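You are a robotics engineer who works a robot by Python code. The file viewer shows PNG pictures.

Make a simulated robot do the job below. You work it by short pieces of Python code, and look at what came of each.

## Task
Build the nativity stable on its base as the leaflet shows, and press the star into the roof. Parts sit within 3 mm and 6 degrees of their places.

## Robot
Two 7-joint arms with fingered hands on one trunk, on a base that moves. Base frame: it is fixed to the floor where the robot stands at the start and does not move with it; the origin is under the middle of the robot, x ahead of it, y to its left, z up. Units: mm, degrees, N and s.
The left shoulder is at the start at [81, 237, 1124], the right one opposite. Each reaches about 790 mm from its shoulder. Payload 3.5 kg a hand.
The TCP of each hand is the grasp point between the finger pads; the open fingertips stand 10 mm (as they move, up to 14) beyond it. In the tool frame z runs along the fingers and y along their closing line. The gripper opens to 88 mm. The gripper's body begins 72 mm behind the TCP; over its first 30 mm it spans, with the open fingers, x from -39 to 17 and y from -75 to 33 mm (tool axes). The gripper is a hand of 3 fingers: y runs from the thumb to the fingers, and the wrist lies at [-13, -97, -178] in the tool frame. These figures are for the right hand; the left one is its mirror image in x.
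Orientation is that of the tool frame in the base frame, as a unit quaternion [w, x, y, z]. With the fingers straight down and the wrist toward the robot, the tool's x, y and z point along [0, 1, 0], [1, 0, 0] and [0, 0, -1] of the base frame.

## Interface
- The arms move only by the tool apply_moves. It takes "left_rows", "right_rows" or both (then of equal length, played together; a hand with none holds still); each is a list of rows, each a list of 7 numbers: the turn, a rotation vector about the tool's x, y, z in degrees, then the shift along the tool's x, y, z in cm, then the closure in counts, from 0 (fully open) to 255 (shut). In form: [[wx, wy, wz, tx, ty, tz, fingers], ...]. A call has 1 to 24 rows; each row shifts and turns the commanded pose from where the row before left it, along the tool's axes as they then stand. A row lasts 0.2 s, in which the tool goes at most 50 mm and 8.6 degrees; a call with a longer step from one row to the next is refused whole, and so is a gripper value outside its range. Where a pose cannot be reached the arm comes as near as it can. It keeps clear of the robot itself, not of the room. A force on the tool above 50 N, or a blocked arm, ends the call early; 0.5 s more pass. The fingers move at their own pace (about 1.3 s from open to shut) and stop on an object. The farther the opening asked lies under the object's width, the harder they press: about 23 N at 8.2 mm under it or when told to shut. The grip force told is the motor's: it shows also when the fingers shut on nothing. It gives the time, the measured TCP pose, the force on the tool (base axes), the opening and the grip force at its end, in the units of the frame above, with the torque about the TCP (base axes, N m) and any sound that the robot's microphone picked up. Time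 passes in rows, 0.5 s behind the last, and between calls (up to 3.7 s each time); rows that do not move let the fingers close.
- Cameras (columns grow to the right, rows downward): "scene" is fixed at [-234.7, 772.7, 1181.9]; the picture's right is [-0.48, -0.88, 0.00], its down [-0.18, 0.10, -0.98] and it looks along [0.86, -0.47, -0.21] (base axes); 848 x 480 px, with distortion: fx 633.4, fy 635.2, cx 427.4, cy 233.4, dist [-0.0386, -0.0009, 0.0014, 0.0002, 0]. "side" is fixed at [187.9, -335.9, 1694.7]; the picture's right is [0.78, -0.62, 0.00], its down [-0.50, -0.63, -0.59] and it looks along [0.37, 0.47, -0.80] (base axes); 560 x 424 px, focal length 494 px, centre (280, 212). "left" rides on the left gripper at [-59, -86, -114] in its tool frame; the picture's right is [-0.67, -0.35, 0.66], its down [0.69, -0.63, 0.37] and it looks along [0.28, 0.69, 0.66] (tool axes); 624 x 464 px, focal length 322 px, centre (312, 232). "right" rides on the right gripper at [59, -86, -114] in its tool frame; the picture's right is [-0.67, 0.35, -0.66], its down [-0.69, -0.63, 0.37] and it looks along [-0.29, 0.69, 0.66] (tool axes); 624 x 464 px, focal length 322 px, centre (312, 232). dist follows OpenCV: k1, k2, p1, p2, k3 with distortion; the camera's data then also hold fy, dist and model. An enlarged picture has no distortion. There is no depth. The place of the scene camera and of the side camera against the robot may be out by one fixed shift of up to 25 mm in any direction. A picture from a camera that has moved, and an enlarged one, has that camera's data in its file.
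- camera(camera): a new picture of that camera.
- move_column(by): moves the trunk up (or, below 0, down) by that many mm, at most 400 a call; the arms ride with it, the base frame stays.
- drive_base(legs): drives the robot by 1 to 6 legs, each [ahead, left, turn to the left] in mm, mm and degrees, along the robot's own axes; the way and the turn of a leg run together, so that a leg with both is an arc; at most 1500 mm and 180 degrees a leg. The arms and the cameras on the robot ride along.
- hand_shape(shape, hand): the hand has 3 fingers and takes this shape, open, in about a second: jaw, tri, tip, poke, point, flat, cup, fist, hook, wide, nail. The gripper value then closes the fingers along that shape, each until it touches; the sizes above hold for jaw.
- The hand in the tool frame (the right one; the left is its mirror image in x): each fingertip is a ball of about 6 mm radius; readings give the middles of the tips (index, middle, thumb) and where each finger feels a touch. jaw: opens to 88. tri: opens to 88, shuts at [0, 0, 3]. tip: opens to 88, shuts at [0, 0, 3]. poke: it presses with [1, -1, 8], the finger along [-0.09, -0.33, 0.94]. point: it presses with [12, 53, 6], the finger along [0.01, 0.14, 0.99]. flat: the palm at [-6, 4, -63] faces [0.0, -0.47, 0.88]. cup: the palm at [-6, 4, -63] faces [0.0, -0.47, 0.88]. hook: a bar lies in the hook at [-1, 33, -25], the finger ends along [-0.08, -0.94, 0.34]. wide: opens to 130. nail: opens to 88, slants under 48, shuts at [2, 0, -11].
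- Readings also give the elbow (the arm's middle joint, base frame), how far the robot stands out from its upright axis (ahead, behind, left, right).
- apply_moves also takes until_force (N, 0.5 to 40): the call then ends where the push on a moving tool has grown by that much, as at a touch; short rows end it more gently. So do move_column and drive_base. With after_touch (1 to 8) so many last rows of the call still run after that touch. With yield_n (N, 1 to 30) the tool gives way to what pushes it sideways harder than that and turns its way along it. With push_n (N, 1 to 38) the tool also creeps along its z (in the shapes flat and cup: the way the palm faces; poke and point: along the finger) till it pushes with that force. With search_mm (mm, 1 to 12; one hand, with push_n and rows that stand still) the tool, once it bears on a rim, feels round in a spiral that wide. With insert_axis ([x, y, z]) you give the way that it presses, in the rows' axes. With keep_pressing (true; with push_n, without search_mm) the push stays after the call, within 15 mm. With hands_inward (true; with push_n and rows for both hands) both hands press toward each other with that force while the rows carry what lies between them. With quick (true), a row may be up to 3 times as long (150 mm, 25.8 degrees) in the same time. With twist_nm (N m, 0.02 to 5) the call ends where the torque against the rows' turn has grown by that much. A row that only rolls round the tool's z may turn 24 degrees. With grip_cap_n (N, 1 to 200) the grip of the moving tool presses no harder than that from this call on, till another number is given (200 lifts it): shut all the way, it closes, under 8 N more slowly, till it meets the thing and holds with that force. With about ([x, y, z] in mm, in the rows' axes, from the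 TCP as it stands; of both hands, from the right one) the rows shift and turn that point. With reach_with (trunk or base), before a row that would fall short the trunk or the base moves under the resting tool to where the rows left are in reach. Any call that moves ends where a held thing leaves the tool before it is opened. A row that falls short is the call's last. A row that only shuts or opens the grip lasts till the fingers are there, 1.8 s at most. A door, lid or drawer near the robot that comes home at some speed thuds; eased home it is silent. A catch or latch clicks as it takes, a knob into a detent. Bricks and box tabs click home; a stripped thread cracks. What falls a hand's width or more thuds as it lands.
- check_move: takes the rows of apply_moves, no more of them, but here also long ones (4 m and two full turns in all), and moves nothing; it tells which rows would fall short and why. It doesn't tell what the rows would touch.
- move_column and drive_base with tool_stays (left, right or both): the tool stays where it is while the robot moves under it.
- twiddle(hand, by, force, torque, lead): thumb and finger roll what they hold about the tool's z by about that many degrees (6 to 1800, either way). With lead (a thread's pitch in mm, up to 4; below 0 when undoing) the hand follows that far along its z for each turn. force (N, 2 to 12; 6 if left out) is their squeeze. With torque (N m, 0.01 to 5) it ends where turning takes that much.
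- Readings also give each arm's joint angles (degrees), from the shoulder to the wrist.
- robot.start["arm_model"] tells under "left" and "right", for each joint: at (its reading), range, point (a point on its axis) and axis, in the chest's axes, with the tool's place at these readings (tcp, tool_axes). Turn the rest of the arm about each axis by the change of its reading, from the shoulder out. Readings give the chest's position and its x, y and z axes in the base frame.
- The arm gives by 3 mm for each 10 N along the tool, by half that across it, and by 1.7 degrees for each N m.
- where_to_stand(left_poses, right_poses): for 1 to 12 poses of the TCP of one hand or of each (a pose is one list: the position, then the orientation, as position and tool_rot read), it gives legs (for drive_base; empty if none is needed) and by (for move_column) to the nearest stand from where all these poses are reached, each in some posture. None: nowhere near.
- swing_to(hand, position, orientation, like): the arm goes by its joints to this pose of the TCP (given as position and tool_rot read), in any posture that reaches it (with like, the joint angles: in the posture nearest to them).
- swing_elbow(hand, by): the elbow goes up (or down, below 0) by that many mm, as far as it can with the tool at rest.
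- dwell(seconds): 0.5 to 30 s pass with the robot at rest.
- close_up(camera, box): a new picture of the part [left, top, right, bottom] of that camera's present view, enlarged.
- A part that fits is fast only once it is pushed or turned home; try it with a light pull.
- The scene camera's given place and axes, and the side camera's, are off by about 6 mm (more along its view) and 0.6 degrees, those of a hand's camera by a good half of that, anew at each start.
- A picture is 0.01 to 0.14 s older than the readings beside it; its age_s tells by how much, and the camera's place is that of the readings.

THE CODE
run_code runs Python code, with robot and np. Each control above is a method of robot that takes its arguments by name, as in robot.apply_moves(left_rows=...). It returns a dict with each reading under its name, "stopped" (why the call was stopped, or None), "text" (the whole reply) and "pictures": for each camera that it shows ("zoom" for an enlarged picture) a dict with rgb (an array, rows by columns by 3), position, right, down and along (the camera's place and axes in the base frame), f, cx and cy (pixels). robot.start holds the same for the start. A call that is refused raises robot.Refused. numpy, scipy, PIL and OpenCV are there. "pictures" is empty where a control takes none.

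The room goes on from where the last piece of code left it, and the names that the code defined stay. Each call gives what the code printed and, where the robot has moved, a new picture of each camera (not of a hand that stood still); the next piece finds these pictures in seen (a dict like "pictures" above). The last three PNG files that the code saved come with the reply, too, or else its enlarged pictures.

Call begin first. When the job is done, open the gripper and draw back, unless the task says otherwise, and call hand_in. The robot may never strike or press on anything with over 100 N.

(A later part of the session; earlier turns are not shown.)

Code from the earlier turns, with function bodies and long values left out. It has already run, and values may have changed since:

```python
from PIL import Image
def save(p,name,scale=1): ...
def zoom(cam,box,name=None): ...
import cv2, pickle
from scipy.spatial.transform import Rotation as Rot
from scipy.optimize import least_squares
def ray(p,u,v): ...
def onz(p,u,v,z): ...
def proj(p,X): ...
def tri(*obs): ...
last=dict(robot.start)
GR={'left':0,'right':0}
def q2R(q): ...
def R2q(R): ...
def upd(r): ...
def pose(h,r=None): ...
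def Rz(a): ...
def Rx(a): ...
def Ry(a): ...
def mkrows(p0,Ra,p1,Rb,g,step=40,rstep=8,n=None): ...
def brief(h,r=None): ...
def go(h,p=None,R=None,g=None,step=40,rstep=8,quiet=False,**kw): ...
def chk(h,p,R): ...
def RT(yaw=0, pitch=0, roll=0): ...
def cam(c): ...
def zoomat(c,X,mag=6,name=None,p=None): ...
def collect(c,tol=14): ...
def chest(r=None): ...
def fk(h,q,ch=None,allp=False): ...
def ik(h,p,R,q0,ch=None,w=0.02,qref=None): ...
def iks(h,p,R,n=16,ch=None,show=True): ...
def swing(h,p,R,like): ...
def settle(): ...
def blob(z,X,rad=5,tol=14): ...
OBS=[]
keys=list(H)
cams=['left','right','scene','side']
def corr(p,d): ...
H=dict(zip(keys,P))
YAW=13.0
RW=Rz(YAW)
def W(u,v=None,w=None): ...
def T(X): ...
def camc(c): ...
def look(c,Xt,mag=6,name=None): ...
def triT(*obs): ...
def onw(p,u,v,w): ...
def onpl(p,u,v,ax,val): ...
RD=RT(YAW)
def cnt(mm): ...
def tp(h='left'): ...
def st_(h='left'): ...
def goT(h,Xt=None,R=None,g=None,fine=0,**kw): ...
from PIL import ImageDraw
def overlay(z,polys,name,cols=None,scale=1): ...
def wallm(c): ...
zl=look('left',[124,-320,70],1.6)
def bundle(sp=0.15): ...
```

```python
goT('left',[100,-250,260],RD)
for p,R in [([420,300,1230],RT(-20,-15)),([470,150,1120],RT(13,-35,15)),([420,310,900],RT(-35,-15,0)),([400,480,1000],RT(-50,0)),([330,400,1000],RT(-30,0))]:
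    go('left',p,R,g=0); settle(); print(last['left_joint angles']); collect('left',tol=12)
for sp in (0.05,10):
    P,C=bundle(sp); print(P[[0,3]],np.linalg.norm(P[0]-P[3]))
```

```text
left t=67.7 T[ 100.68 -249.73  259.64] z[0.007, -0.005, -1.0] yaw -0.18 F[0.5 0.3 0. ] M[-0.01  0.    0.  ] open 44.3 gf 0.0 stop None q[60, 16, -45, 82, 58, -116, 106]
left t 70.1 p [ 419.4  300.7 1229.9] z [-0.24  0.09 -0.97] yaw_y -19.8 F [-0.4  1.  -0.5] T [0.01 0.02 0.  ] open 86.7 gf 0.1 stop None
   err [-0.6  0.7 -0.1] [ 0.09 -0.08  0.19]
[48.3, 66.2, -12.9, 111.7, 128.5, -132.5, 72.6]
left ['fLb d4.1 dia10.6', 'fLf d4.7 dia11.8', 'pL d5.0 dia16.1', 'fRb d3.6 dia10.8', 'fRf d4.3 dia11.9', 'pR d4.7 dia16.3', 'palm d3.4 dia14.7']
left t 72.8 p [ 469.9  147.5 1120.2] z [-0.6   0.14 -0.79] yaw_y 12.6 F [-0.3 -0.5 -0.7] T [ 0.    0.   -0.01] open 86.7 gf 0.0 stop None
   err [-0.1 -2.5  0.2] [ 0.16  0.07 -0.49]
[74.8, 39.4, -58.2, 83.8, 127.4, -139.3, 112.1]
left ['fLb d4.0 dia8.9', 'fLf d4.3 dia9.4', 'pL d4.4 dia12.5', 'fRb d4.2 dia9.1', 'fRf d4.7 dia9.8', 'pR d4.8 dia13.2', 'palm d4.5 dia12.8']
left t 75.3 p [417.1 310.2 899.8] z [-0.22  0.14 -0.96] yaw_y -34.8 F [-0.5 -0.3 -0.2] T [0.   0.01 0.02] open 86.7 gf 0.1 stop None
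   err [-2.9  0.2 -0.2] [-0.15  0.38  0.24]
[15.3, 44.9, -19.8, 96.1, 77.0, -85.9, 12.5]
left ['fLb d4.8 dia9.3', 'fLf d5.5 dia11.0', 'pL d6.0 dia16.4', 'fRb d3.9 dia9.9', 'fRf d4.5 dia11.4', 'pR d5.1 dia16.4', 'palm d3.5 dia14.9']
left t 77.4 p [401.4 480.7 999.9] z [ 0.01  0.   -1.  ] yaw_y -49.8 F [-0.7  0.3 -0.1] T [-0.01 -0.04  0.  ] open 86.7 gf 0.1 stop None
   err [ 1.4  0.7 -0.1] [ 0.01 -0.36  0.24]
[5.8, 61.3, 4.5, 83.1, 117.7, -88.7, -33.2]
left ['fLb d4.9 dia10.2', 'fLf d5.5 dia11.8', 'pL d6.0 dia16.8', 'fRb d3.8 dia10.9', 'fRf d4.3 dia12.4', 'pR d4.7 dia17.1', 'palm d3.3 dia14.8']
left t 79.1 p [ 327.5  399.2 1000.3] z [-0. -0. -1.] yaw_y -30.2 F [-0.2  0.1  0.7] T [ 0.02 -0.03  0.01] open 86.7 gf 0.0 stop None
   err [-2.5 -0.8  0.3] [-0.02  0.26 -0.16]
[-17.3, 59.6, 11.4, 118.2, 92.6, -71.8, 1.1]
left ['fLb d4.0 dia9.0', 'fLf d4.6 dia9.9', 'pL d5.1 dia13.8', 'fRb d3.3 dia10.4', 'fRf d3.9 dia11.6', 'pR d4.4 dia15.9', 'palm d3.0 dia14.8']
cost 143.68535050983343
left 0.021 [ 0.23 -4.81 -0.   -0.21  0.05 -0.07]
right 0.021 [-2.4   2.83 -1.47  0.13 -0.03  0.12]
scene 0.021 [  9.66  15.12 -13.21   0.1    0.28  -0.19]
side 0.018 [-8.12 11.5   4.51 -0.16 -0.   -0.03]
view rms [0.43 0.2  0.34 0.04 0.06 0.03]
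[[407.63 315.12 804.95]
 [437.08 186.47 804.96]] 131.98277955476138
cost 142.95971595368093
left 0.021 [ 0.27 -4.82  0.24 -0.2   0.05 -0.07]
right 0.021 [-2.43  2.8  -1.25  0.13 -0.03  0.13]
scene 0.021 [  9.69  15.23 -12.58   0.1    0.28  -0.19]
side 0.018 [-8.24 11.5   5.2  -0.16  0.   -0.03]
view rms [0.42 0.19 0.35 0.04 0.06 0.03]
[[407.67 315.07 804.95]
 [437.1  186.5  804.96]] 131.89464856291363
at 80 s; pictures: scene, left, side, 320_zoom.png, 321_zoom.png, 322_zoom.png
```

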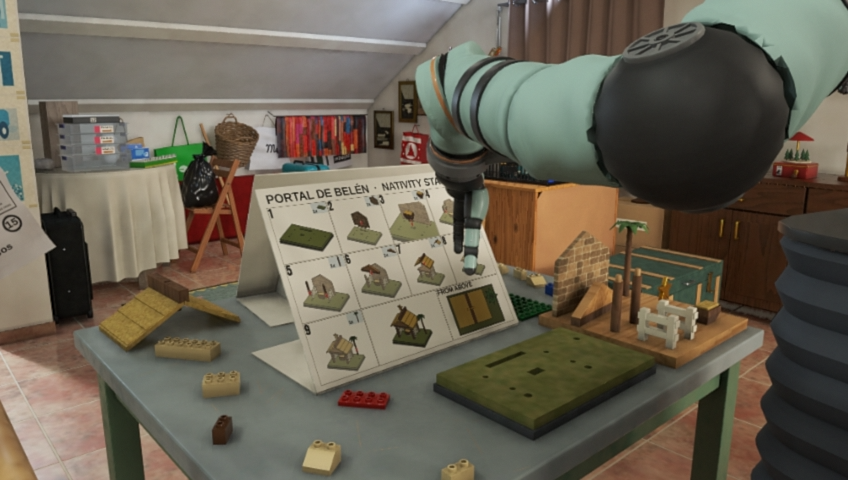

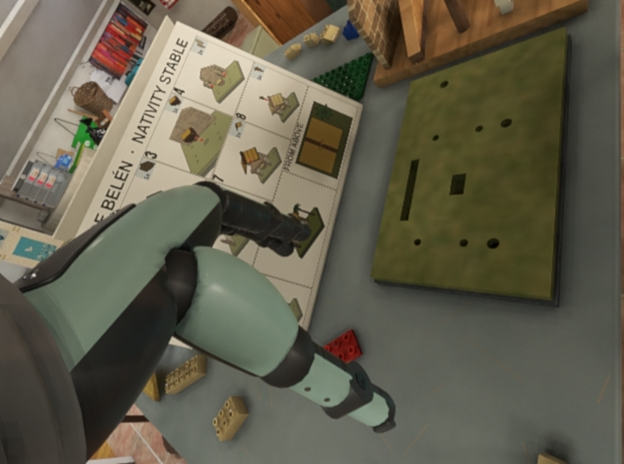

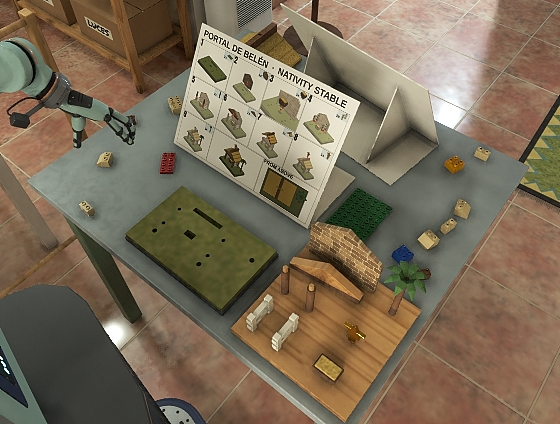

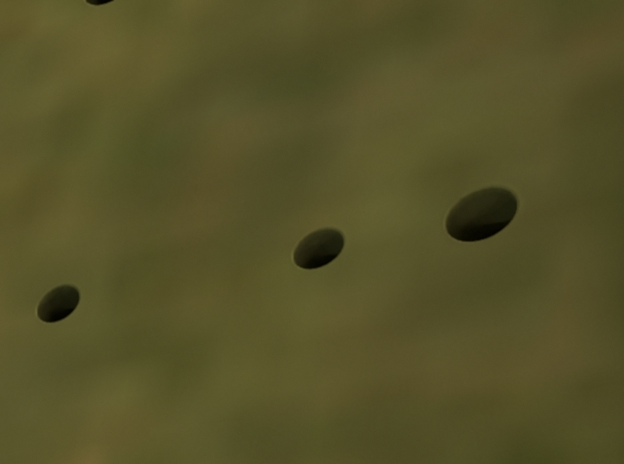

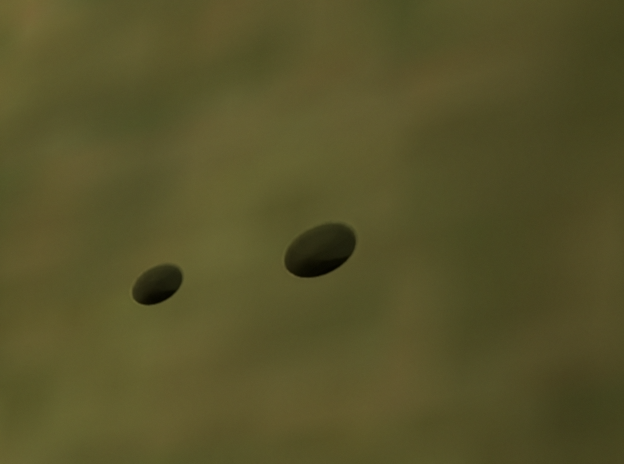

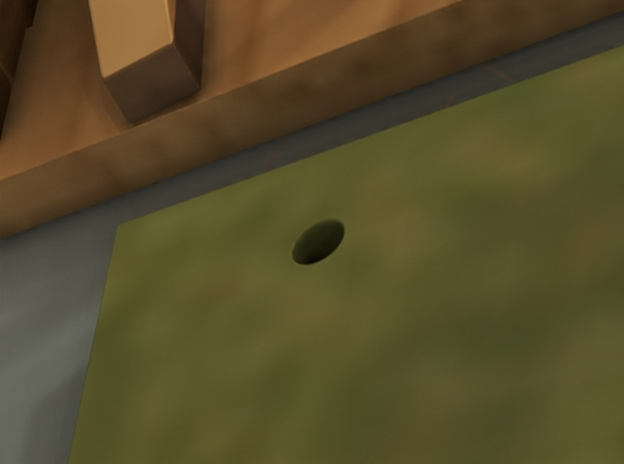

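```python
P,C=bundle(0.05)
H=dict(zip(keys,P)); CC=dict(zip(cams,C))
d=H['fLb']+H['fLf']+H['pL']-H['fRb']-H['fRf']-H['pR']; YAW=float(np.degrees(np.arctan2(-d[0],d[1]))); print(YAW)
ORG=(H['fLb']+H['fRb']+H['fLf']+H['fRf'])/4; ZB=ORG[2]; RW=Rz(YAW); RD=RT(YAW)
for k in H: print(k,T(H[k]))
pickle.dump(dict(H=H,CC=CC,YAW=YAW,ORG=ORG),open('calib.pkl','wb'))
def rect(c,du,dv): c=np.array(c,float); return np.array([[-du,-dv,0],[du,-dv,0],[du,dv,0],[-du,dv,0],[-du,-dv,0]])/2+c
def circ(c,d,n=24): t=np.linspace(0,2*np.pi,n+1); return np.array(c,float)+np.stack([np.cos(t),np.sin(t),0*t],1)*d/2
def ortho(z,c,size,ppm=8,ax=(1,0),name=None,grid=5):
    # plane through c; picture right = -v (for ax 1) etc.
    c=np.array(c,float); Wd,Hd=int(size[0]*ppm),int(size[1]*ppm)
    e=np.eye(3); ex=-e[1] if ax[0]==1 else e[0]; ey=-e[ax[1]]
    xs=(np.arange(Wd)-Wd/2)/ppm; ys=(np.arange(Hd)-Hd/2)/ppm
    G=c+xs[None,:,None]*ex+ys[:,None,None]*ey
    uv=proj(z,W(G.reshape(-1,3))).reshape(Hd,Wd,2).astype(np.float32)
    im=cv2.remap(z['rgb'],uv[...,0],uv[...,1],cv2.INTER_CUBIC)
    return im,xs,ys
z=look('side',[20,0,0],6)
im,xs,ys=ortho(z,[20,0,0],(100,90),8); Image.fromarray(im).save('a.png')
g=im.astype(float).sum(2)
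def edges(prof,coord,n=2):
    gr=np.abs(np.gradient(cv2.GaussianBlur(prof[None].astype(np.float32),(0,0),1.5)[0])); out=[]
    from scipy.signal import find_peaks
    pk,_=find_peaks(gr,height=gr.max()*0.25); return [(round(float(coord[i]),2),round(float(gr[i]),1)) for i in pk]
uu=20-ys; vv=-xs
print('slot u',edges(g[:,200:600].mean(1)[uu>20],uu[uu>20])); print('slot v',edges(g[(uu>42)&(uu<48)].mean(0),vv))
print('mort u',edges(g[:,340:460].mean(1)[uu<20],uu[uu<20])); print('mort v',edges(g[(uu>-14)&(uu<-6)].mean(0),vv))
```

```text
cost 143.68535050983343
left 0.021 [ 0.23 -4.81 -0.   -0.21  0.05 -0.07]
right 0.021 [-2.4   2.83 -1.47  0.13 -0.03  0.12]
scene 0.021 [  9.66  15.12 -13.21   0.1    0.28  -0.19]
side 0.018 [-8.12 11.5   4.51 -0.16 -0.   -0.03]
view rms [0.43 0.2  0.34 0.04 0.06 0.03]
12.898281239033192
fLb [23.99 66.   -0.  ]
fLf [-23.99  65.99  -0.  ]
pL [-50.    66.    -0.01]
fRb [ 23.99 -65.99   0.01]
fRf [-23.99 -66.    -0.  ]
pR [-49.99 -65.99  -0.02]
palm [  24.94 -144.93   -0.01]
slot u [(50.25, 39.8), (39.5, 44.3)]
slot v [(40.38, 41.8), (-40.5, 49.5)]
mort u [(-2.0, 15.6), (-2.62, 49.3), (-17.38, 53.4)]
mort v [(12.38, 39.8), (-12.5, 44.6)]
at 80 s; pictures: a.png
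```

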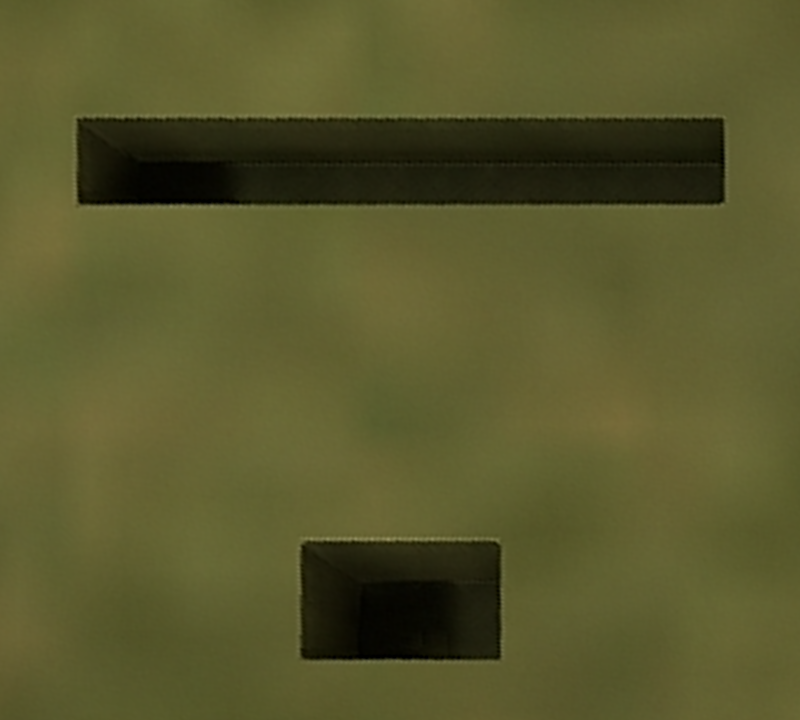

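```python
def wallm(c,R=np.eye(3),tab=12):
    o=[]
    for du in(-5,5): o.append(np.array([[du,-80,0],[du,-80,99],[du,0,145],[du,80,99],[du,80,0],[du,40,0],[du,40,-tab],[du,-40,-tab],[du,-40,0],[du,-80,0]])@R.T+c)
    return o
goT('left',[0,0,230],RD,cnt(45))
goT('left',[125,-300,180],RD); settle(); goT('left',[125,-300,180],RD)
zl=look('left',[124,-320,70],1.6); overlay(zl,wallm([125,-300,-8]),'a.png',scale=1.5)
zs=look('scene',[125,-300,60],4); overlay(zs,wallm([125,-300,-8]),'b.png',scale=1.3)
zd=look('side',[125,-300,60],4.5); overlay(zd,wallm([125,-300,-8]),'c.png',scale=1.6)
```

```text
left t=81.5 T[  0.95  -1.38 230.55] z[0.002, 0.001, -1.0] yaw 0.01 F[ 1.1  0.6 -0.5] M[-0.02 -0.01 -0.02] open 44.1 gf 0.0 stop None q[17, 40, -20, 131, 62, -124, 95]
left t=83.9 T[ 125.25 -300.78  180.65] z[0.0, 0.003, -1.0] yaw 0.01 F[-0.3  0.3 -0.4] M[-0.01  0.01 -0.02] open 44.7 gf 0.2 stop None q[60, 2, -44, 54, 37, -92, 92]
left t=85.5 T[ 127.06 -299.14  179.95] z[-0.001, 0.002, -1.0] yaw 0.01 F[-0.4 -0.6 -0.9] M[ 0.01  0.01 -0.01] open 44.7 gf 0.1 stop None q[60, 2, -44, 55, 37, -92, 92]
at 85 s; pictures: scene, left, side, a.png, b.png, c.png
```

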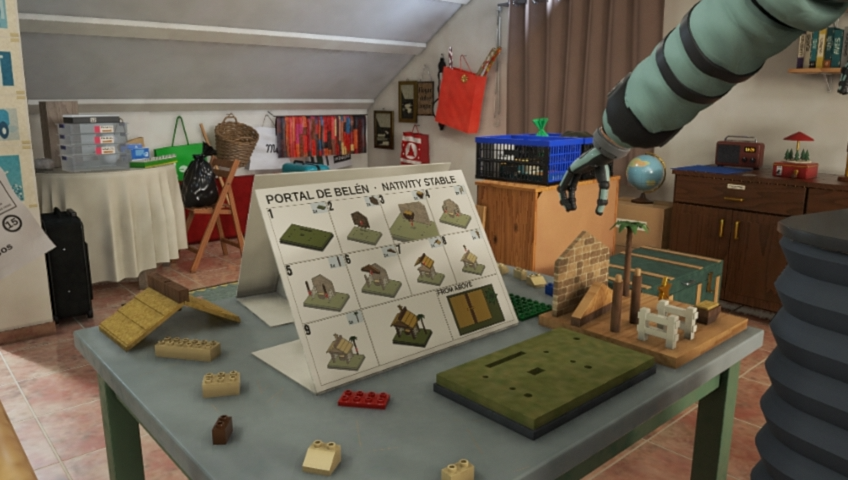

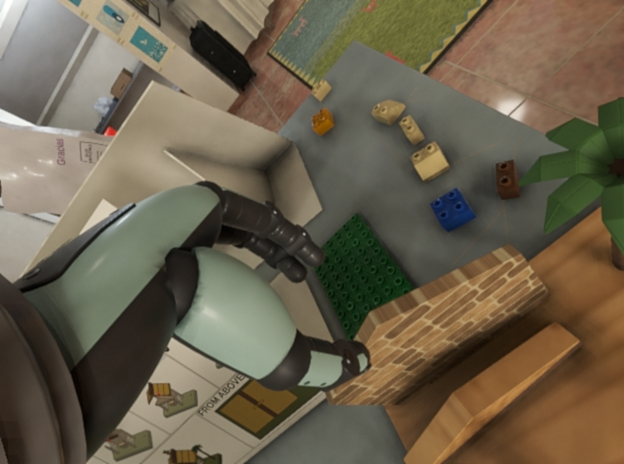

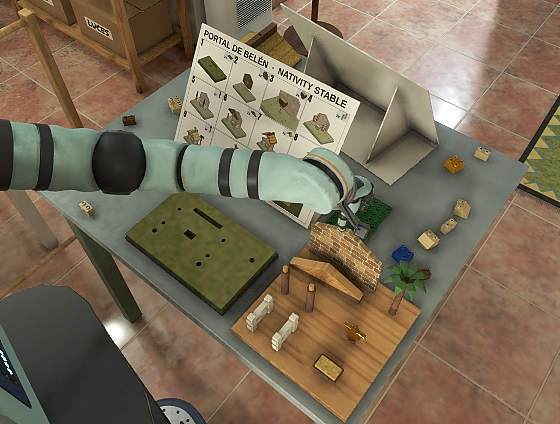

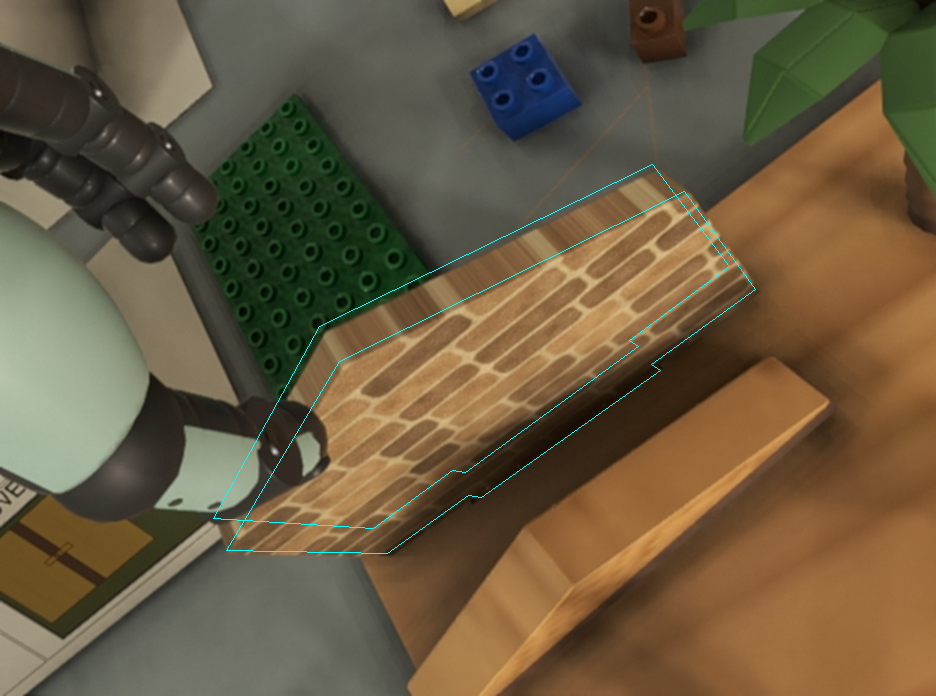

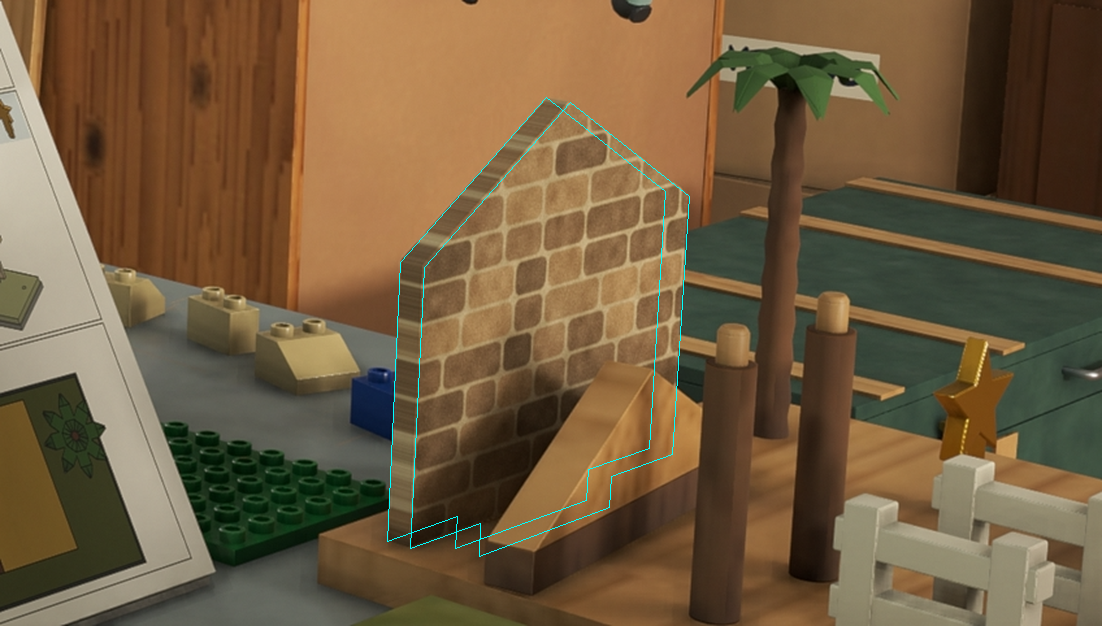

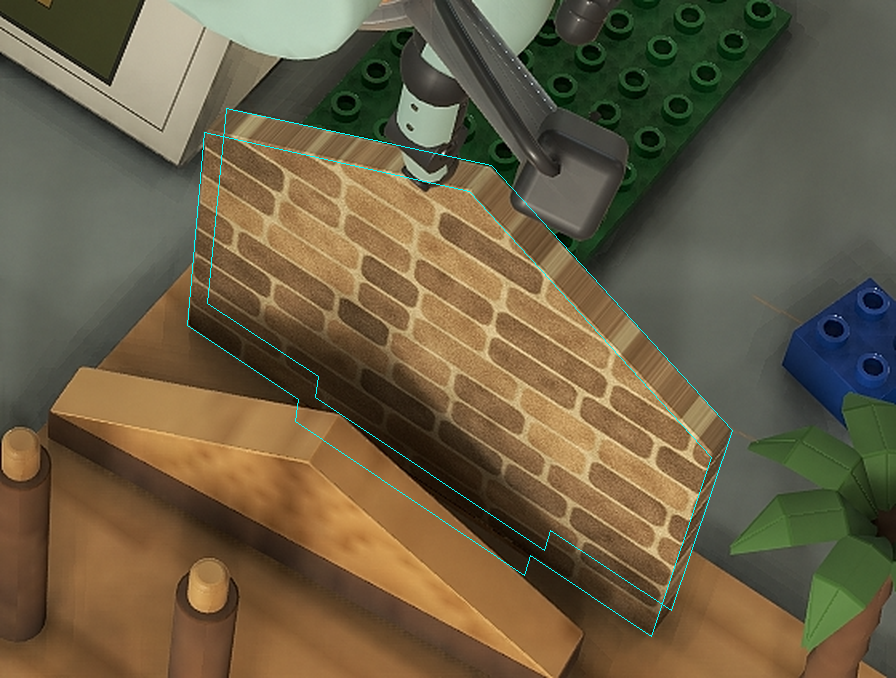

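```python
for i in range(2): settle(); st_()
def rel(h,dT=(0,0,0),rv=(0,0,0),n=1,g=None,hold=0,**kw):
    p,R=pose(h)
    if g is not None: GR[h]=g
    R1=Rot.from_rotvec(np.radians(RW@np.array(rv,float))).as_matrix()@R
    rows=mkrows(p,R,p+RW@np.array(dT,float),R1,GR[h],n=n)+[[0,0,0,0,0,0,float(GR[h])]]*hold
    r=upd(robot.apply_moves(**{h+'_rows':rows},**kw)); st_(h); return r
rel('left'); rel('left'); rel('left',(-1,0,0),hold=2); rel('left',(1,0,0),hold=2); rel('left',(0,0.5,0),hold=2); rel('left',(0,-0.5,0),hold=2); settle(); st_()
```

```text
left t=86.0 T[ 124.54 -299.39  180.85] z[-0.001, 0.002, -1.0] yaw 0.01 F[0.2 0.1 0. ] M[0.01 0.01 0.01] open 44.7 gf 0.1 stop None q[60, 2, -44, 55, 37, -93, 92]
left t=86.5 T[ 124.69 -299.22  180.65] z[-0.001, 0.002, -1.0] yaw 0.01 F[0.4 0.1 0.3] M[-0.   -0.02  0.  ] open 44.7 gf 0.1 stop None q[60, 2, -44, 55, 37, -93, 92]
left t=86.7 T[ 124.57 -299.29  180.75] z[-0.001, 0.002, -1.0] yaw 0.01 F[ 0.  -0.3 -0.3] M[-0.02 -0.01  0.01] open 44.7 gf 0.0 stop None q[60, 2, -44, 55, 37, -93, 92]
left t=87.0 T[ 124.57 -299.29  180.75] z[-0.001, 0.002, -1.0] yaw 0.01 F[-0.4  0.1 -0.4] M[ 0.03  0.02 -0.05] open 44.7 gf 0.1 stop None q[60, 2, -44, 55, 37, -93, 92]
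left t=87.7 T[ 123.43 -299.75  179.25] z[-0.001, 0.002, -1.0] yaw 0.01 F[ 0.5  0.6 -0.1] M[-0.02  0.    0.04] open 44.7 gf 0.1 stop None q[60, 2, -44, 55, 37, -93, 92]
left t=88.4 T[ 124.86 -298.02  178.55] z[-0.001, 0.002, -1.0] yaw 0.01 F[ 0.7 -0.5  0.2] M[0.04 0.   0.03] open 44.7 gf 0.0 stop None q[60, 2, -44, 55, 37, -93, 92]
left t=89.1 T[ 125.42 -297.33  181.15] z[-0.001, 0.002, -1.0] yaw 0.01 F[-0.6 -0.4 -1.1] M[-0.02  0.06  0.  ] open 44.7 gf 0.1 stop None q[60, 2, -43, 55, 37, -93, 92]
left t=89.8 T[ 126.21 -299.26  179.75] z[-0.001, 0.002, -1.0] yaw 0.01 F[ 0.3  0.3 -0.2] M[-0.   -0.02  0.01] open 44.7 gf 0.1 stop None q[60, 2, -44, 55, 37, -93, 92]
left t=90.3 T[ 126.24 -299.16  179.75] z[-0.001, 0.002, -1.0] yaw 0.01 F[ 1.1  0.5 -0.5] M[-0.03 -0.02 -0.02] open 44.7 gf 0.0 stop None q[60, 2, -44, 55, 37, -93, 92]
at 90 s; pictures: scene, side
```

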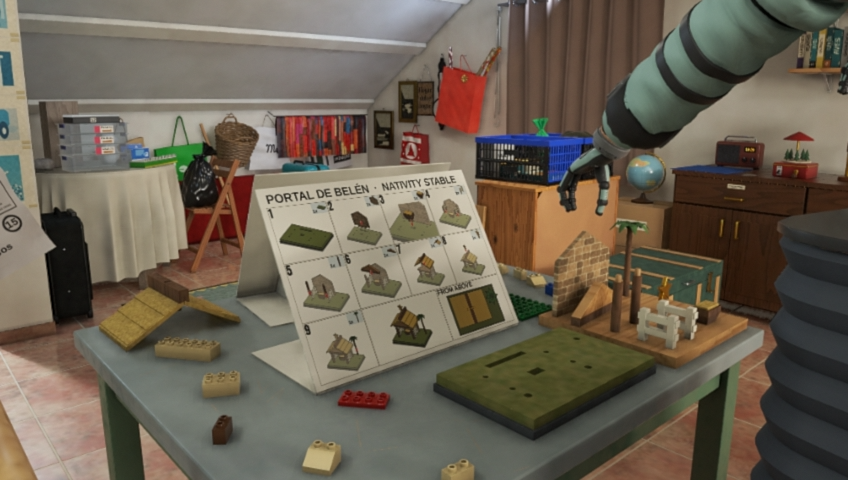

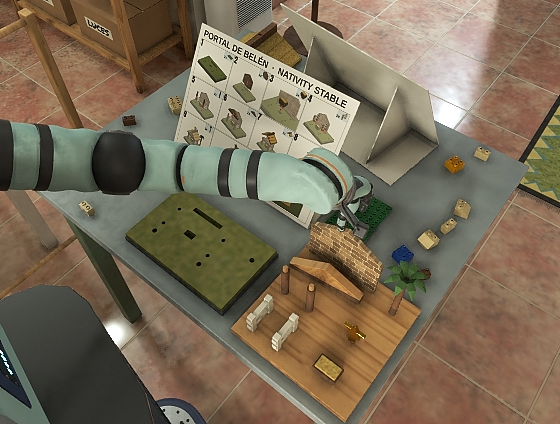

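```python
p=cam('left'); pos,R=pose('left')
A=np.stack([p['right'],p['down'],p['along']],1)
print('cam in tool',R.T@(p['position']-pos),(R.T@A).T.round(3))
def grab():
    z=zoom('scene',[550,165,630,215]); l=zoom('side',[320,190,380,235]); return z,l,cam('left')
z0,l0,c0=grab(); save(z0,'a.png'); save(l0,'b.png')
def shift(a,b,box):
    x0,y0,x1,y1=box
    A=cv2.cvtColor(a['rgb'],cv2.COLOR_RGB2GRAY).astype(np.float32);B=cv2.cvtColor(b['rgb'],cv2.COLOR_RGB2GRAY).astype(np.float32)
    m=cv2.matchTemplate(B,A[y0:y1,x0:x1],cv2.TM_CCOEFF_NORMED); _,_,_,(x,y)=cv2.minMaxLoc(m)
    dx=(m[y,x-1]-m[y,x+1])/(2*(m[y,x-1]-2*m[y,x]+m[y,x+1]));dy=(m[y-1,x]-m[y+1,x])/(2*(m[y-1,x]-2*m[y,x]+m[y+1,x]))
    return np.array([x+dx-x0,y+dy-y0])
LOG=[]
for d in [(-1,0,0),(1,0,0),(0,0.5,0),(0,-0.5,0),(0,0,-1),(0,0,1),(5,0,0),(-5,0,0)]:
    rel('left',d,hold=2); g=grab(); LOG.append((d,g)); print('   campos',T(g[2]['position'])-T(c0['position']))
print(z0['f'],l0['f'])
```

```text
cam in tool [ -57.21  -89.01 -113.88] [[-0.67 -0.35  0.66]
 [ 0.69 -0.63  0.37]
 [ 0.28  0.7   0.66]]
left t=91.0 T[ 124.83 -299.04  179.25] z[-0.001, 0.002, -1.0] yaw 0.01 F[ 0.7 -0.2  0.6] M[0.01 0.01 0.03] open 44.7 gf 0.0 stop None q[60, 2, -45, 55, 39, -93, 93]
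   campos [ 0.38 -1.01 -0.7 ]
left t=91.7 T[ 125.39 -299.27  179.35] z[-0.001, 0.002, -1.0] yaw 0.01 F[ 0.  -1.1  0.2] M[-0.04  0.01  0.  ] open 44.7 gf 0.0 stop None q[60, 2, -45, 55, 39, -92, 93]
   campos [ 1.38 -1.14  0.5 ]
left t=92.4 T[ 125.91 -296.11  179.85] z[-0.001, 0.002, -1.0] yaw 0.01 F[-0.4 -1.2  0.9] M[-0.01 -0.01  0.  ] open 44.7 gf 0.1 stop None q[60, 3, -45, 55, 39, -92, 93]
   campos [ 1.01 -0.95 -0.1 ]
left t=93.1 T[ 126.81 -298.47  179.85] z[-0.001, 0.002, -1.0] yaw 0.01 F[ 0.1 -0.2 -0.2] M[-0.01  0.01 -0.01] open 44.7 gf 0.1 stop None q[60, 2, -45, 55, 39, -92, 93]
   campos [ 0.76 -1.61 -0.5 ]
left t=93.8 T[ 125.48 -298.88  178.75] z[-0.001, 0.002, -1.0] yaw 0.01 F[0.6 0.1 0.3] M[-0.02  0.01 -0.03] open 44.7 gf 0.0 stop None q[60, 2, -45, 55, 38, -92, 93]
   campos [ 0.9  -1.44 -0.2 ]
left t=94.5 T[ 125.48 -298.88  178.75] z[-0.001, 0.002, -1.0] yaw 0.01 F[0.4 0.4 0.1] M[-0.    0.04  0.02] open 44.7 gf 0.0 stop None q[60, 2, -45, 55, 38, -92, 93]
   campos [ 0.92 -1.34 -0.2 ]
left t=95.3 T[ 131.08 -297.71  179.35] z[-0.001, 0.002, -1.0] yaw 0.01 F[-0.3  0.4  0.2] M[-0.01  0.01  0.02] open 44.7 gf 0.1 stop None q[61, 2, -45, 53, 38, -91, 92]
   campos [ 6.1  -0.68  0.2 ]
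left t=95.9 T[ 125.59 -298.4   178.55] z[-0.001, 0.002, -1.0] yaw 0.01 F[ 0.1 -0.9 -0.6] M[ 0.01 -0.01  0.  ] open 44.7 gf 0.0 stop None q[60, 2, -45, 55, 38, -92, 93]
   campos [ 1.18  0.24 -0.8 ]
6078.0 4614.9
at 96 s; pictures: scene, side, a.png, b.png
```

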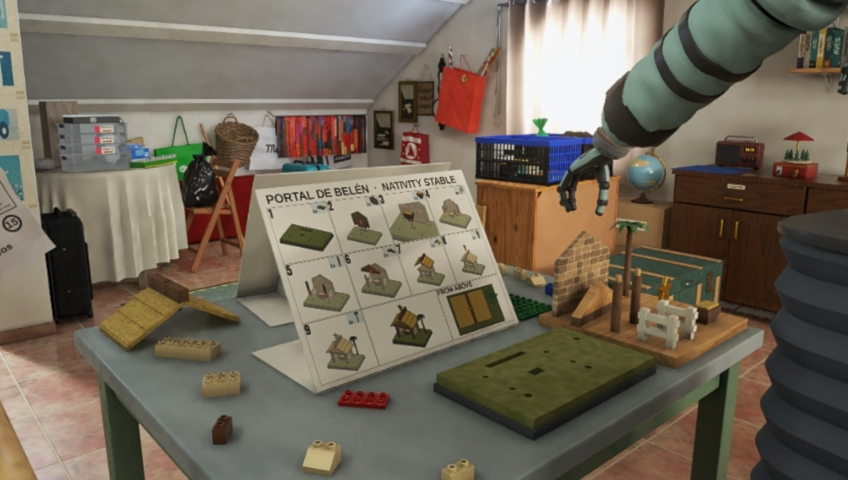

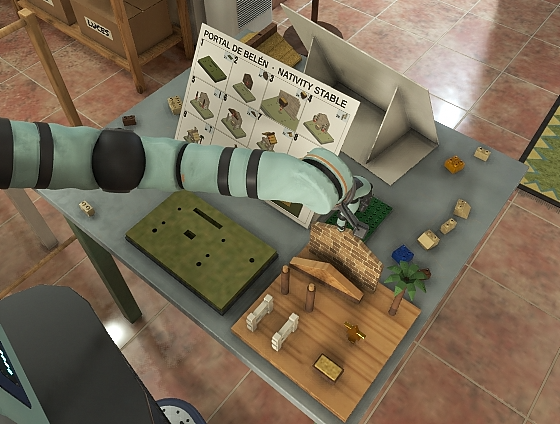

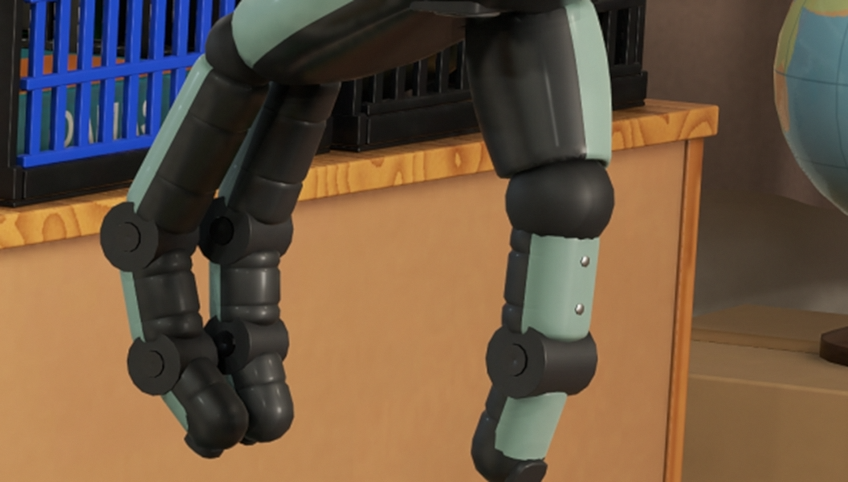

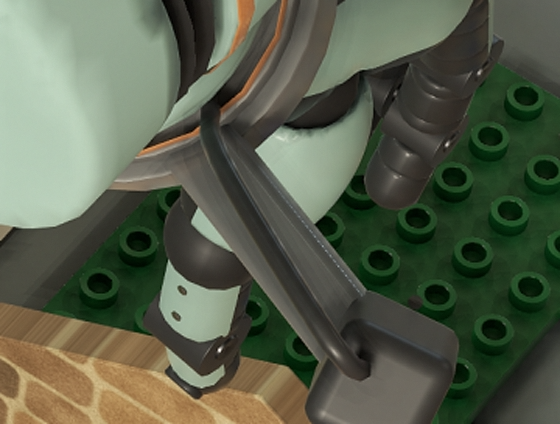

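```python
z0c,l0c=corr(z0,CC['scene']),corr(l0,CC['side'])
a0=np.array([579,309.]); b0=np.array([176,316.])
X0=triT((z0c,*a0),(l0c,*b0)); print(X0)
cum=np.zeros(3)
for d,g in LOG:
    cum+=d
    sa=shift(z0,g[0],(525,230,600,390)); sb_=shift(l0,g[1],(165,270,235,360))
    print(cum,triT((z0c,*(a0+sa)),(l0c,*(b0+sb_)))[0]-X0[0])
```

```text
(array([  83.94, -297.78,  203.16]), [0.1, 0.1])
[-1.  0.  0.] [-0.65 -0.07  0.22]
[0. 0. 0.] [0.33 0.02 0.6 ]
[0.  0.5 0. ] [ 0.32  0.67 -0.04]
[0. 0. 0.] [0.58 0.03 0.21]
[ 0.  0. -1.] [-0.03 -0.09 -0.44]
[0. 0. 0.] [-0.02 -0.08 -0.44]
[5. 0. 0.] [4.9 0.  0.3]
[0. 0. 0.] [-0.    0.12 -0.15]
at 96 s; pictures: none, as the robot has not moved
```

```python
CMD={'left':(W([125.5,-298.6,179.4]),pose('left')[1]),'right':pose('right')}
def blend(h,K):
    p,R=CMD[h]; pm,Rm=pose(h)
    if np.linalg.norm(pm-p)>4.5: K=1
    CMD[h]=(p+K*(pm-p),Rot.from_rotvec(K*Rot.from_matrix(Rm@R.T).as_rotvec()).as_matrix()@R)
def sync(h): CMD[h]=pose(h)
def mv(h,Xt=None,R=None,g=None,d=None,rv=None,step=40,rstep=8,n=None,hold=1,K=None,quiet=False,**kw):
    p0,Ra=CMD[h]
    p=p0 if Xt is None else W(Xt)
    if d is not None: p=p+RW@np.array(d,float)
    if R is None: R=Ra
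    if rv is not None: R=Rot.from_rotvec(np.radians(RW@np.array(rv,float))).as_matrix()@R
    if g is not None: GR[h]=g
    rows=mkrows(p0,Ra,p,R,GR[h],step,rstep,n)+[[0.,0,0,0,0,0,float(GR[h])]]*hold
    for i in range(0,len(rows),24):
        r=upd(robot.apply_moves(**{h+'_rows':rows[i:i+24]},**kw))
        if r['stopped']: break
    if r['stopped'] or 'push_n' in kw or 'yield_n' in kw: sync(h)
    else:
        CMD[h]=(p,R); blend(h,(0.5 if np.linalg.norm(p-p0)>100 else 0.15) if K is None else K)
    if not quiet: st_(h)
    extra=[l for l in r['text'].split('\n') if any(w in l for w in('sound','touch','short','click','thud','slid','sank','felt','heard'))]
    if extra: print('   ',extra)
    return r
def cT(h='left'): return T(CMD[h][0])
r=mv('left',[124.7,-300,150],RD,step=15); r=mv('left',[124.7,-300,110],RD,step=10,until_force=4); print(cT())
zs=look('scene',[125,-300,125],6,'a.png'); zl=look('left',[125,-300,110],2,'b.png')
```

```text
left t=96.7 T[ 125.2  -300.56  149.55] z[-0.001, -0.011, -1.0] yaw -0.15 F[-0.3 -1.   0. ] M[0.03 0.03 0.05] open 44.7 gf 0.1 stop None q[60, 1, -47, 50, 36, -86, 92]
left t=98.8 T[ 125.38 -299.78  110.75] z[-0.001, -0.011, -1.0] yaw -0.15 F[-0.1 -0.3  1. ] M[0.01 0.01 0.02] open 44.7 gf 0.0 stop None q[60, -1, -52, 41, 34, -75, 92]
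[ 124.8  -299.97  110.11]
at 99 s; pictures: scene, left, side, a.png, b.png
```

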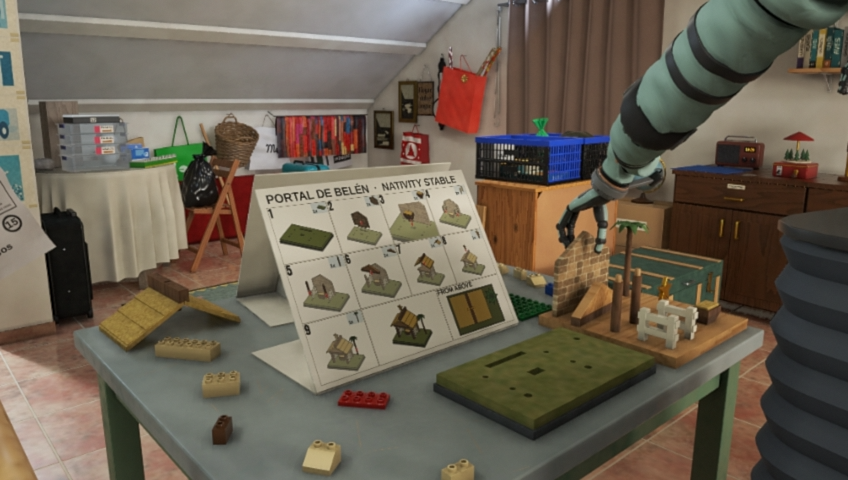

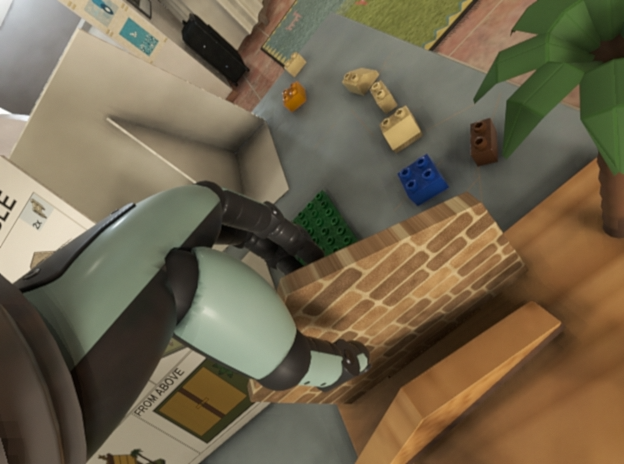

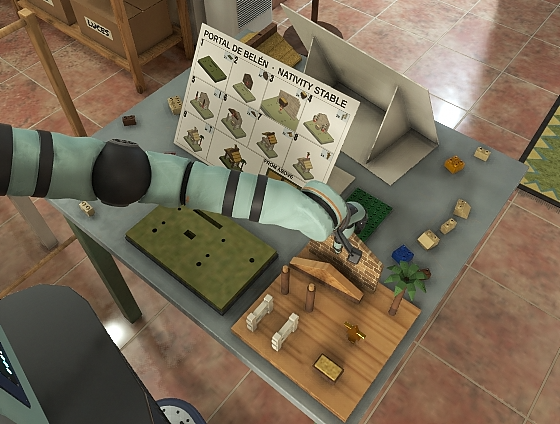

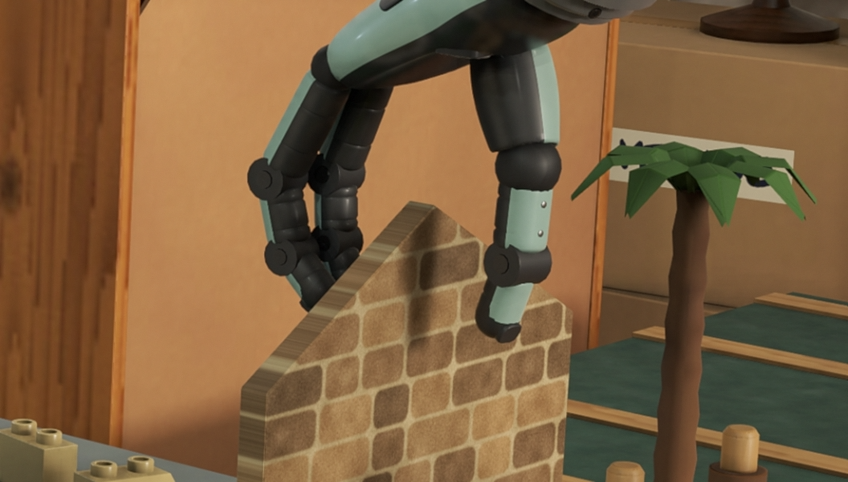

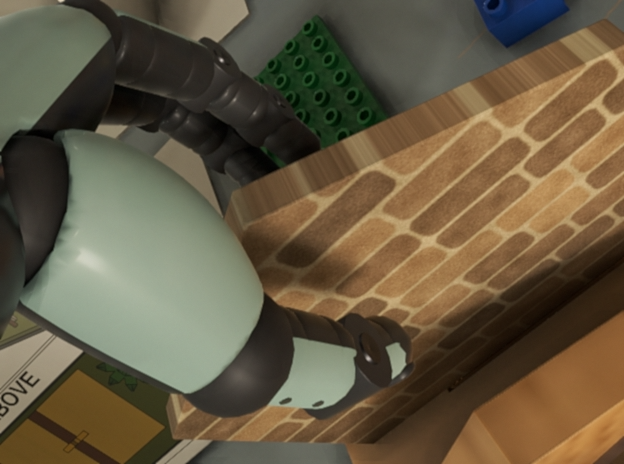

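```python
CT={}
for h in('left','right'):
    vs={o['view']:o for o in OBS if o['cam']==h}
    ps=[];Rs=[]
    for o in vs.values():
        pos,R=o['tool']; p=o['p']; A=np.stack([p['right'],p['down'],p['along']],1)
        ps.append(R.T@(p['position']-pos)); Rs.append(R.T@A)
    Rm=Rot.from_matrix(Rs).mean(); 
    print(h,np.mean(ps,0),np.std(ps,0),np.degrees((Rot.from_matrix(Rs)*Rm.inv()).as_rotvec()).std(0))
    CT[h]=(np.mean(ps,0),Rm.as_matrix())
def cpose(h,p=None):
    p=p or cam(h); A=np.stack([p['right'],p['down'],p['along']],1); R=A@CT[h][1].T; R=Rot.from_matrix(R).as_matrix()
    return p['position']-R@CT[h][0],R
def showp(p,R,tag=''):
    Rt=RW.T@R; print(tag,T(p),Rt[:,2].round(4).tolist(),'yaw %.2f'%np.degrees(np.arctan2(Rt[1,1],Rt[0,1])))
showp(*cpose('left'),'cam'); showp(*CMD['left'],'cmd')
r=mv('left',g=cnt(20),hold=2); print(last['left_fingertips'])
r=mv('left',g=255,hold=4); print(r['text'])
zs=look('scene',[125,-300,125],6,'a.png')
```

```text
left [ -59.76  -86.05 -113.79] [0.92 0.73 0.86] [0.06 0.05 0.09]
right [  58.61  -85.32 -113.56] [0.49 0.98 0.74] [0.05 0.06 0.06]
cam [ 123.3  -299.69  110.39] [0.0008, -0.0074, -1.0] yaw -0.10
cmd [ 124.8  -299.97  110.11] [-0.0002, -0.0017, -1.0] yaw -0.02
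left t=100.7 T[ 125.5  -299.71  110.95] z[-0.001, -0.011, -1.0] yaw -0.15 F[ 0.6 -0.   0.3] M[ 0.03  0.   -0.01] open 19.1 gf 0.0 stop None q[60, -1, -52, 41, 34, -75, 92]
[[-5.4, 15.4, 3.1], [9.0, 15.7, 1.8], [0.3, -17.8, 2.8]]
left t=102.4 T[ 125.18 -299.74  110.55] z[0.0, -0.01, -1.0] yaw -0.15 F[0. 0. 0.] M[-0.02 -0.03  0.04] open 3.2 gf 22.8 stop None q[60, -1, -52, 41, 34, -75, 92]
    ['left_touch: [[-5.8, 5.8, 2.6], [7.8, 4.6, 2.6], [0.1, -4.7, 1.9]]']
clock: 102.4
left_position: [587.9, -18.8, 915.5]
left_tool_rot: [0.004, 0.624, 0.781, -0.003]
left_ft_force: [0.0, 0.0, 0.0]
left_mean force: [0.07, 0.05, 0.06]
left_ft_torque: [-0.01, -0.03, 0.04]
left_opening: 3.2
left_grip_force: 22.8
left_shape: jaw
left_fingertips: [[-5.3, 7.6, 3.4], [7.7, 8.6, 2.6], [-0.1, -9.0, 2.1]]
left_touch: [[-5.8, 5.8, 2.6], [7.8, 4.6, 2.6], [0.1, -4.7, 1.9]]
left_joint angles: [60.1, -1.1, -52.3, 40.7, 33.5, -75.4, 91.7]
left_elbow: [281.2, 161.4, 1161.3]
right_position: [345.2, -456.2, 1198.5]
right_tool_rot: [0.0, 0.707, 0.707, 0.0]
right_ft_force: [0.6, 0.4, 0.2]
right_mean force: [0.14, -0.02, 0.04]
right_ft_torque: [0.02, -0.01, -0.02]
right_opening: 87.8
right_grip_force: 0.1
right_shape: jaw
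right_fingertips: [[4.2, 49.5, 2.1], [-9.1, 50.0, 3.1], [-0.3, -50.1, 0.8]]
right_joint angles: [82.4, 126.1, -86.7, 126.0, -100.7, 51.9, -172.0]
right_elbow: [-31.9, -510.3, 1423.0]
left joints allow a turn about the tool's z of: [70.0, -10.0]
trunk travel left (down, up): [-380.0, 75.0]
robot x, y, heading: [2.1, 0.9, -0.0]
stands out: [628.0, 230.0, 308.0, 583.0]
chest position: [-23.4, -2.5, 1307.2]
chest axes: [[0.9999, 0.0, -0.0173], [0.0, 1.0, 0.0019], [0.0173, -0.0019, 0.9998]]
at 102 s; pictures: scene, left, side, a.png
```

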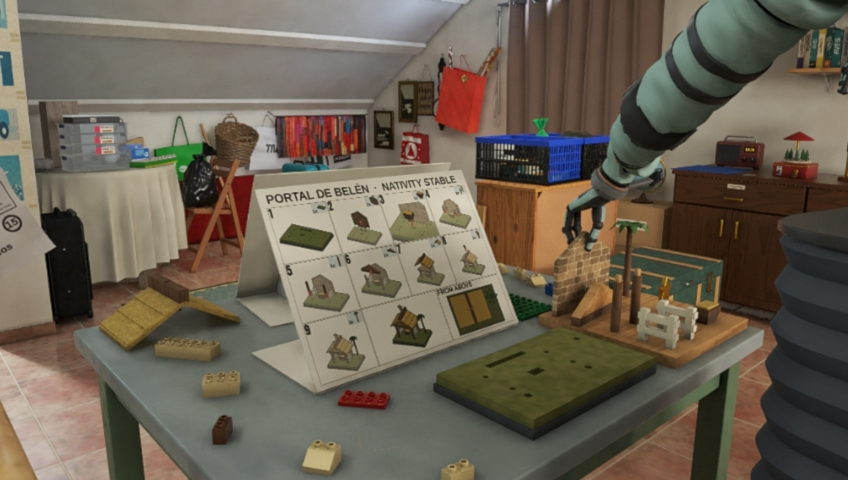

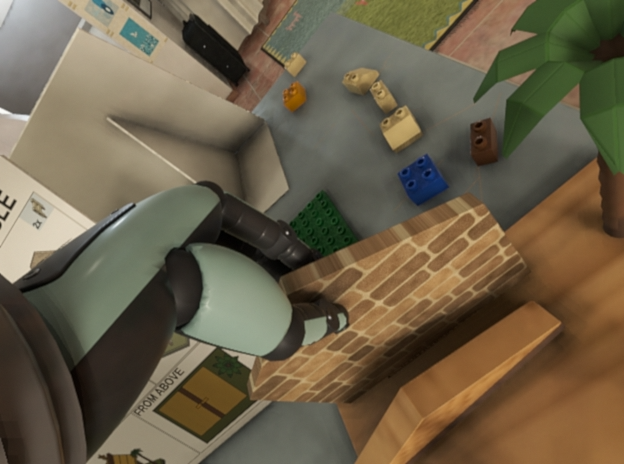

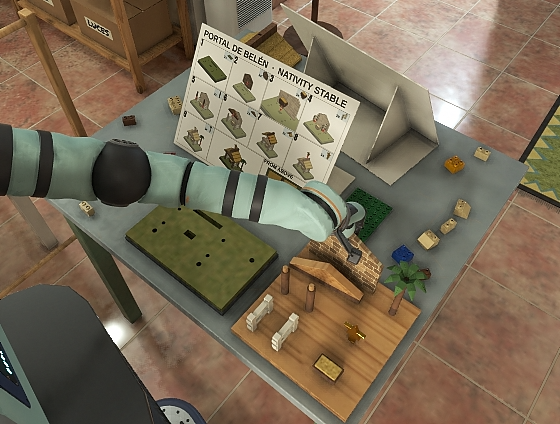

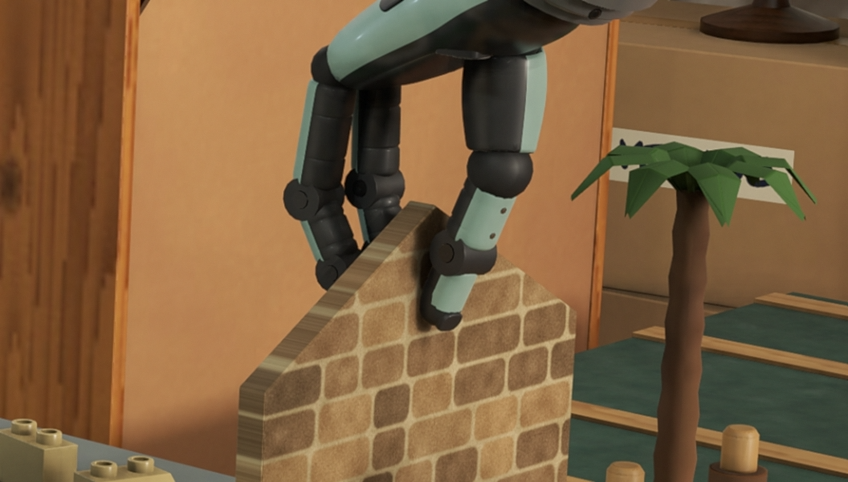

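```python
r=mv('left',d=(0,0,6),step=2,hold=3); print(last['left_mean force'])
r=mv('left',d=(0,0,14),step=4,hold=3); print(last['left_mean force'])
r=mv('left',d=(0,0,70),step=15,hold=3); print(last['left_mean force'],last['left_fingertips'])
zs=look('scene',[125,-300,140],4); overlay(zs,wallm([124.7,-300,82]),'b.png',scale=1.3)
zd=look('side',[125,-300,120],4.5); overlay(zd,wallm([124.7,-300,82]),'c.png',scale=1.6)
```

```text
left t=103.7 T[ 123.87 -300.98  116.55] z[0.0, -0.01, -1.0] yaw -0.15 F[0.3 0.2 0.9] M[-0.01  0.    0.01] open 3.2 gf 23.3 stop None q[60, -1, -52, 42, 34, -77, 92]
    ['left_touch: [[-4.8, 4.6, 3.1], [7.6, 4.7, 2.4], [-0.1, -4.5, 2.0]]']
[0.16, -0.03, 0.11]
left t=105.2 T[ 125.44 -299.49  130.75] z[-0.001, -0.011, -1.0] yaw -0.15 F[-0.6 -0.7 -0.5] M[0.01 0.02 0.03] open 3.0 gf 23.1 stop None q[60, 0, -50, 46, 35, -80, 92]
    ['left_touch: [[-5.2, 5.1, 3.2], [8.1, 5.2, 2.1], [0.1, -4.3, 3.0]]']
[0.16, 0.36, -1.17]
left t=106.9 T[ 123.11 -299.37  199.75] z[-0.001, -0.008, -1.0] yaw -0.15 F[ 1.   0.5 -1.1] M[-0.   -0.01  0.05] open 3.1 gf 23.6 stop None q[62, 4, -45, 58, 42, -96, 95]
    ['left_touch: [[-5.6, 4.8, 4.1], [7.8, 4.9, 2.6], [-1.1, -4.6, 3.0]]']
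[-0.02, 0.17, -1.23] [[-5.3, 7.6, 3.4], [8.5, 8.0, 2.7], [-1.4, -9.0, 2.9]]
at 107 s; pictures: scene, left, side, b.png, c.png
```

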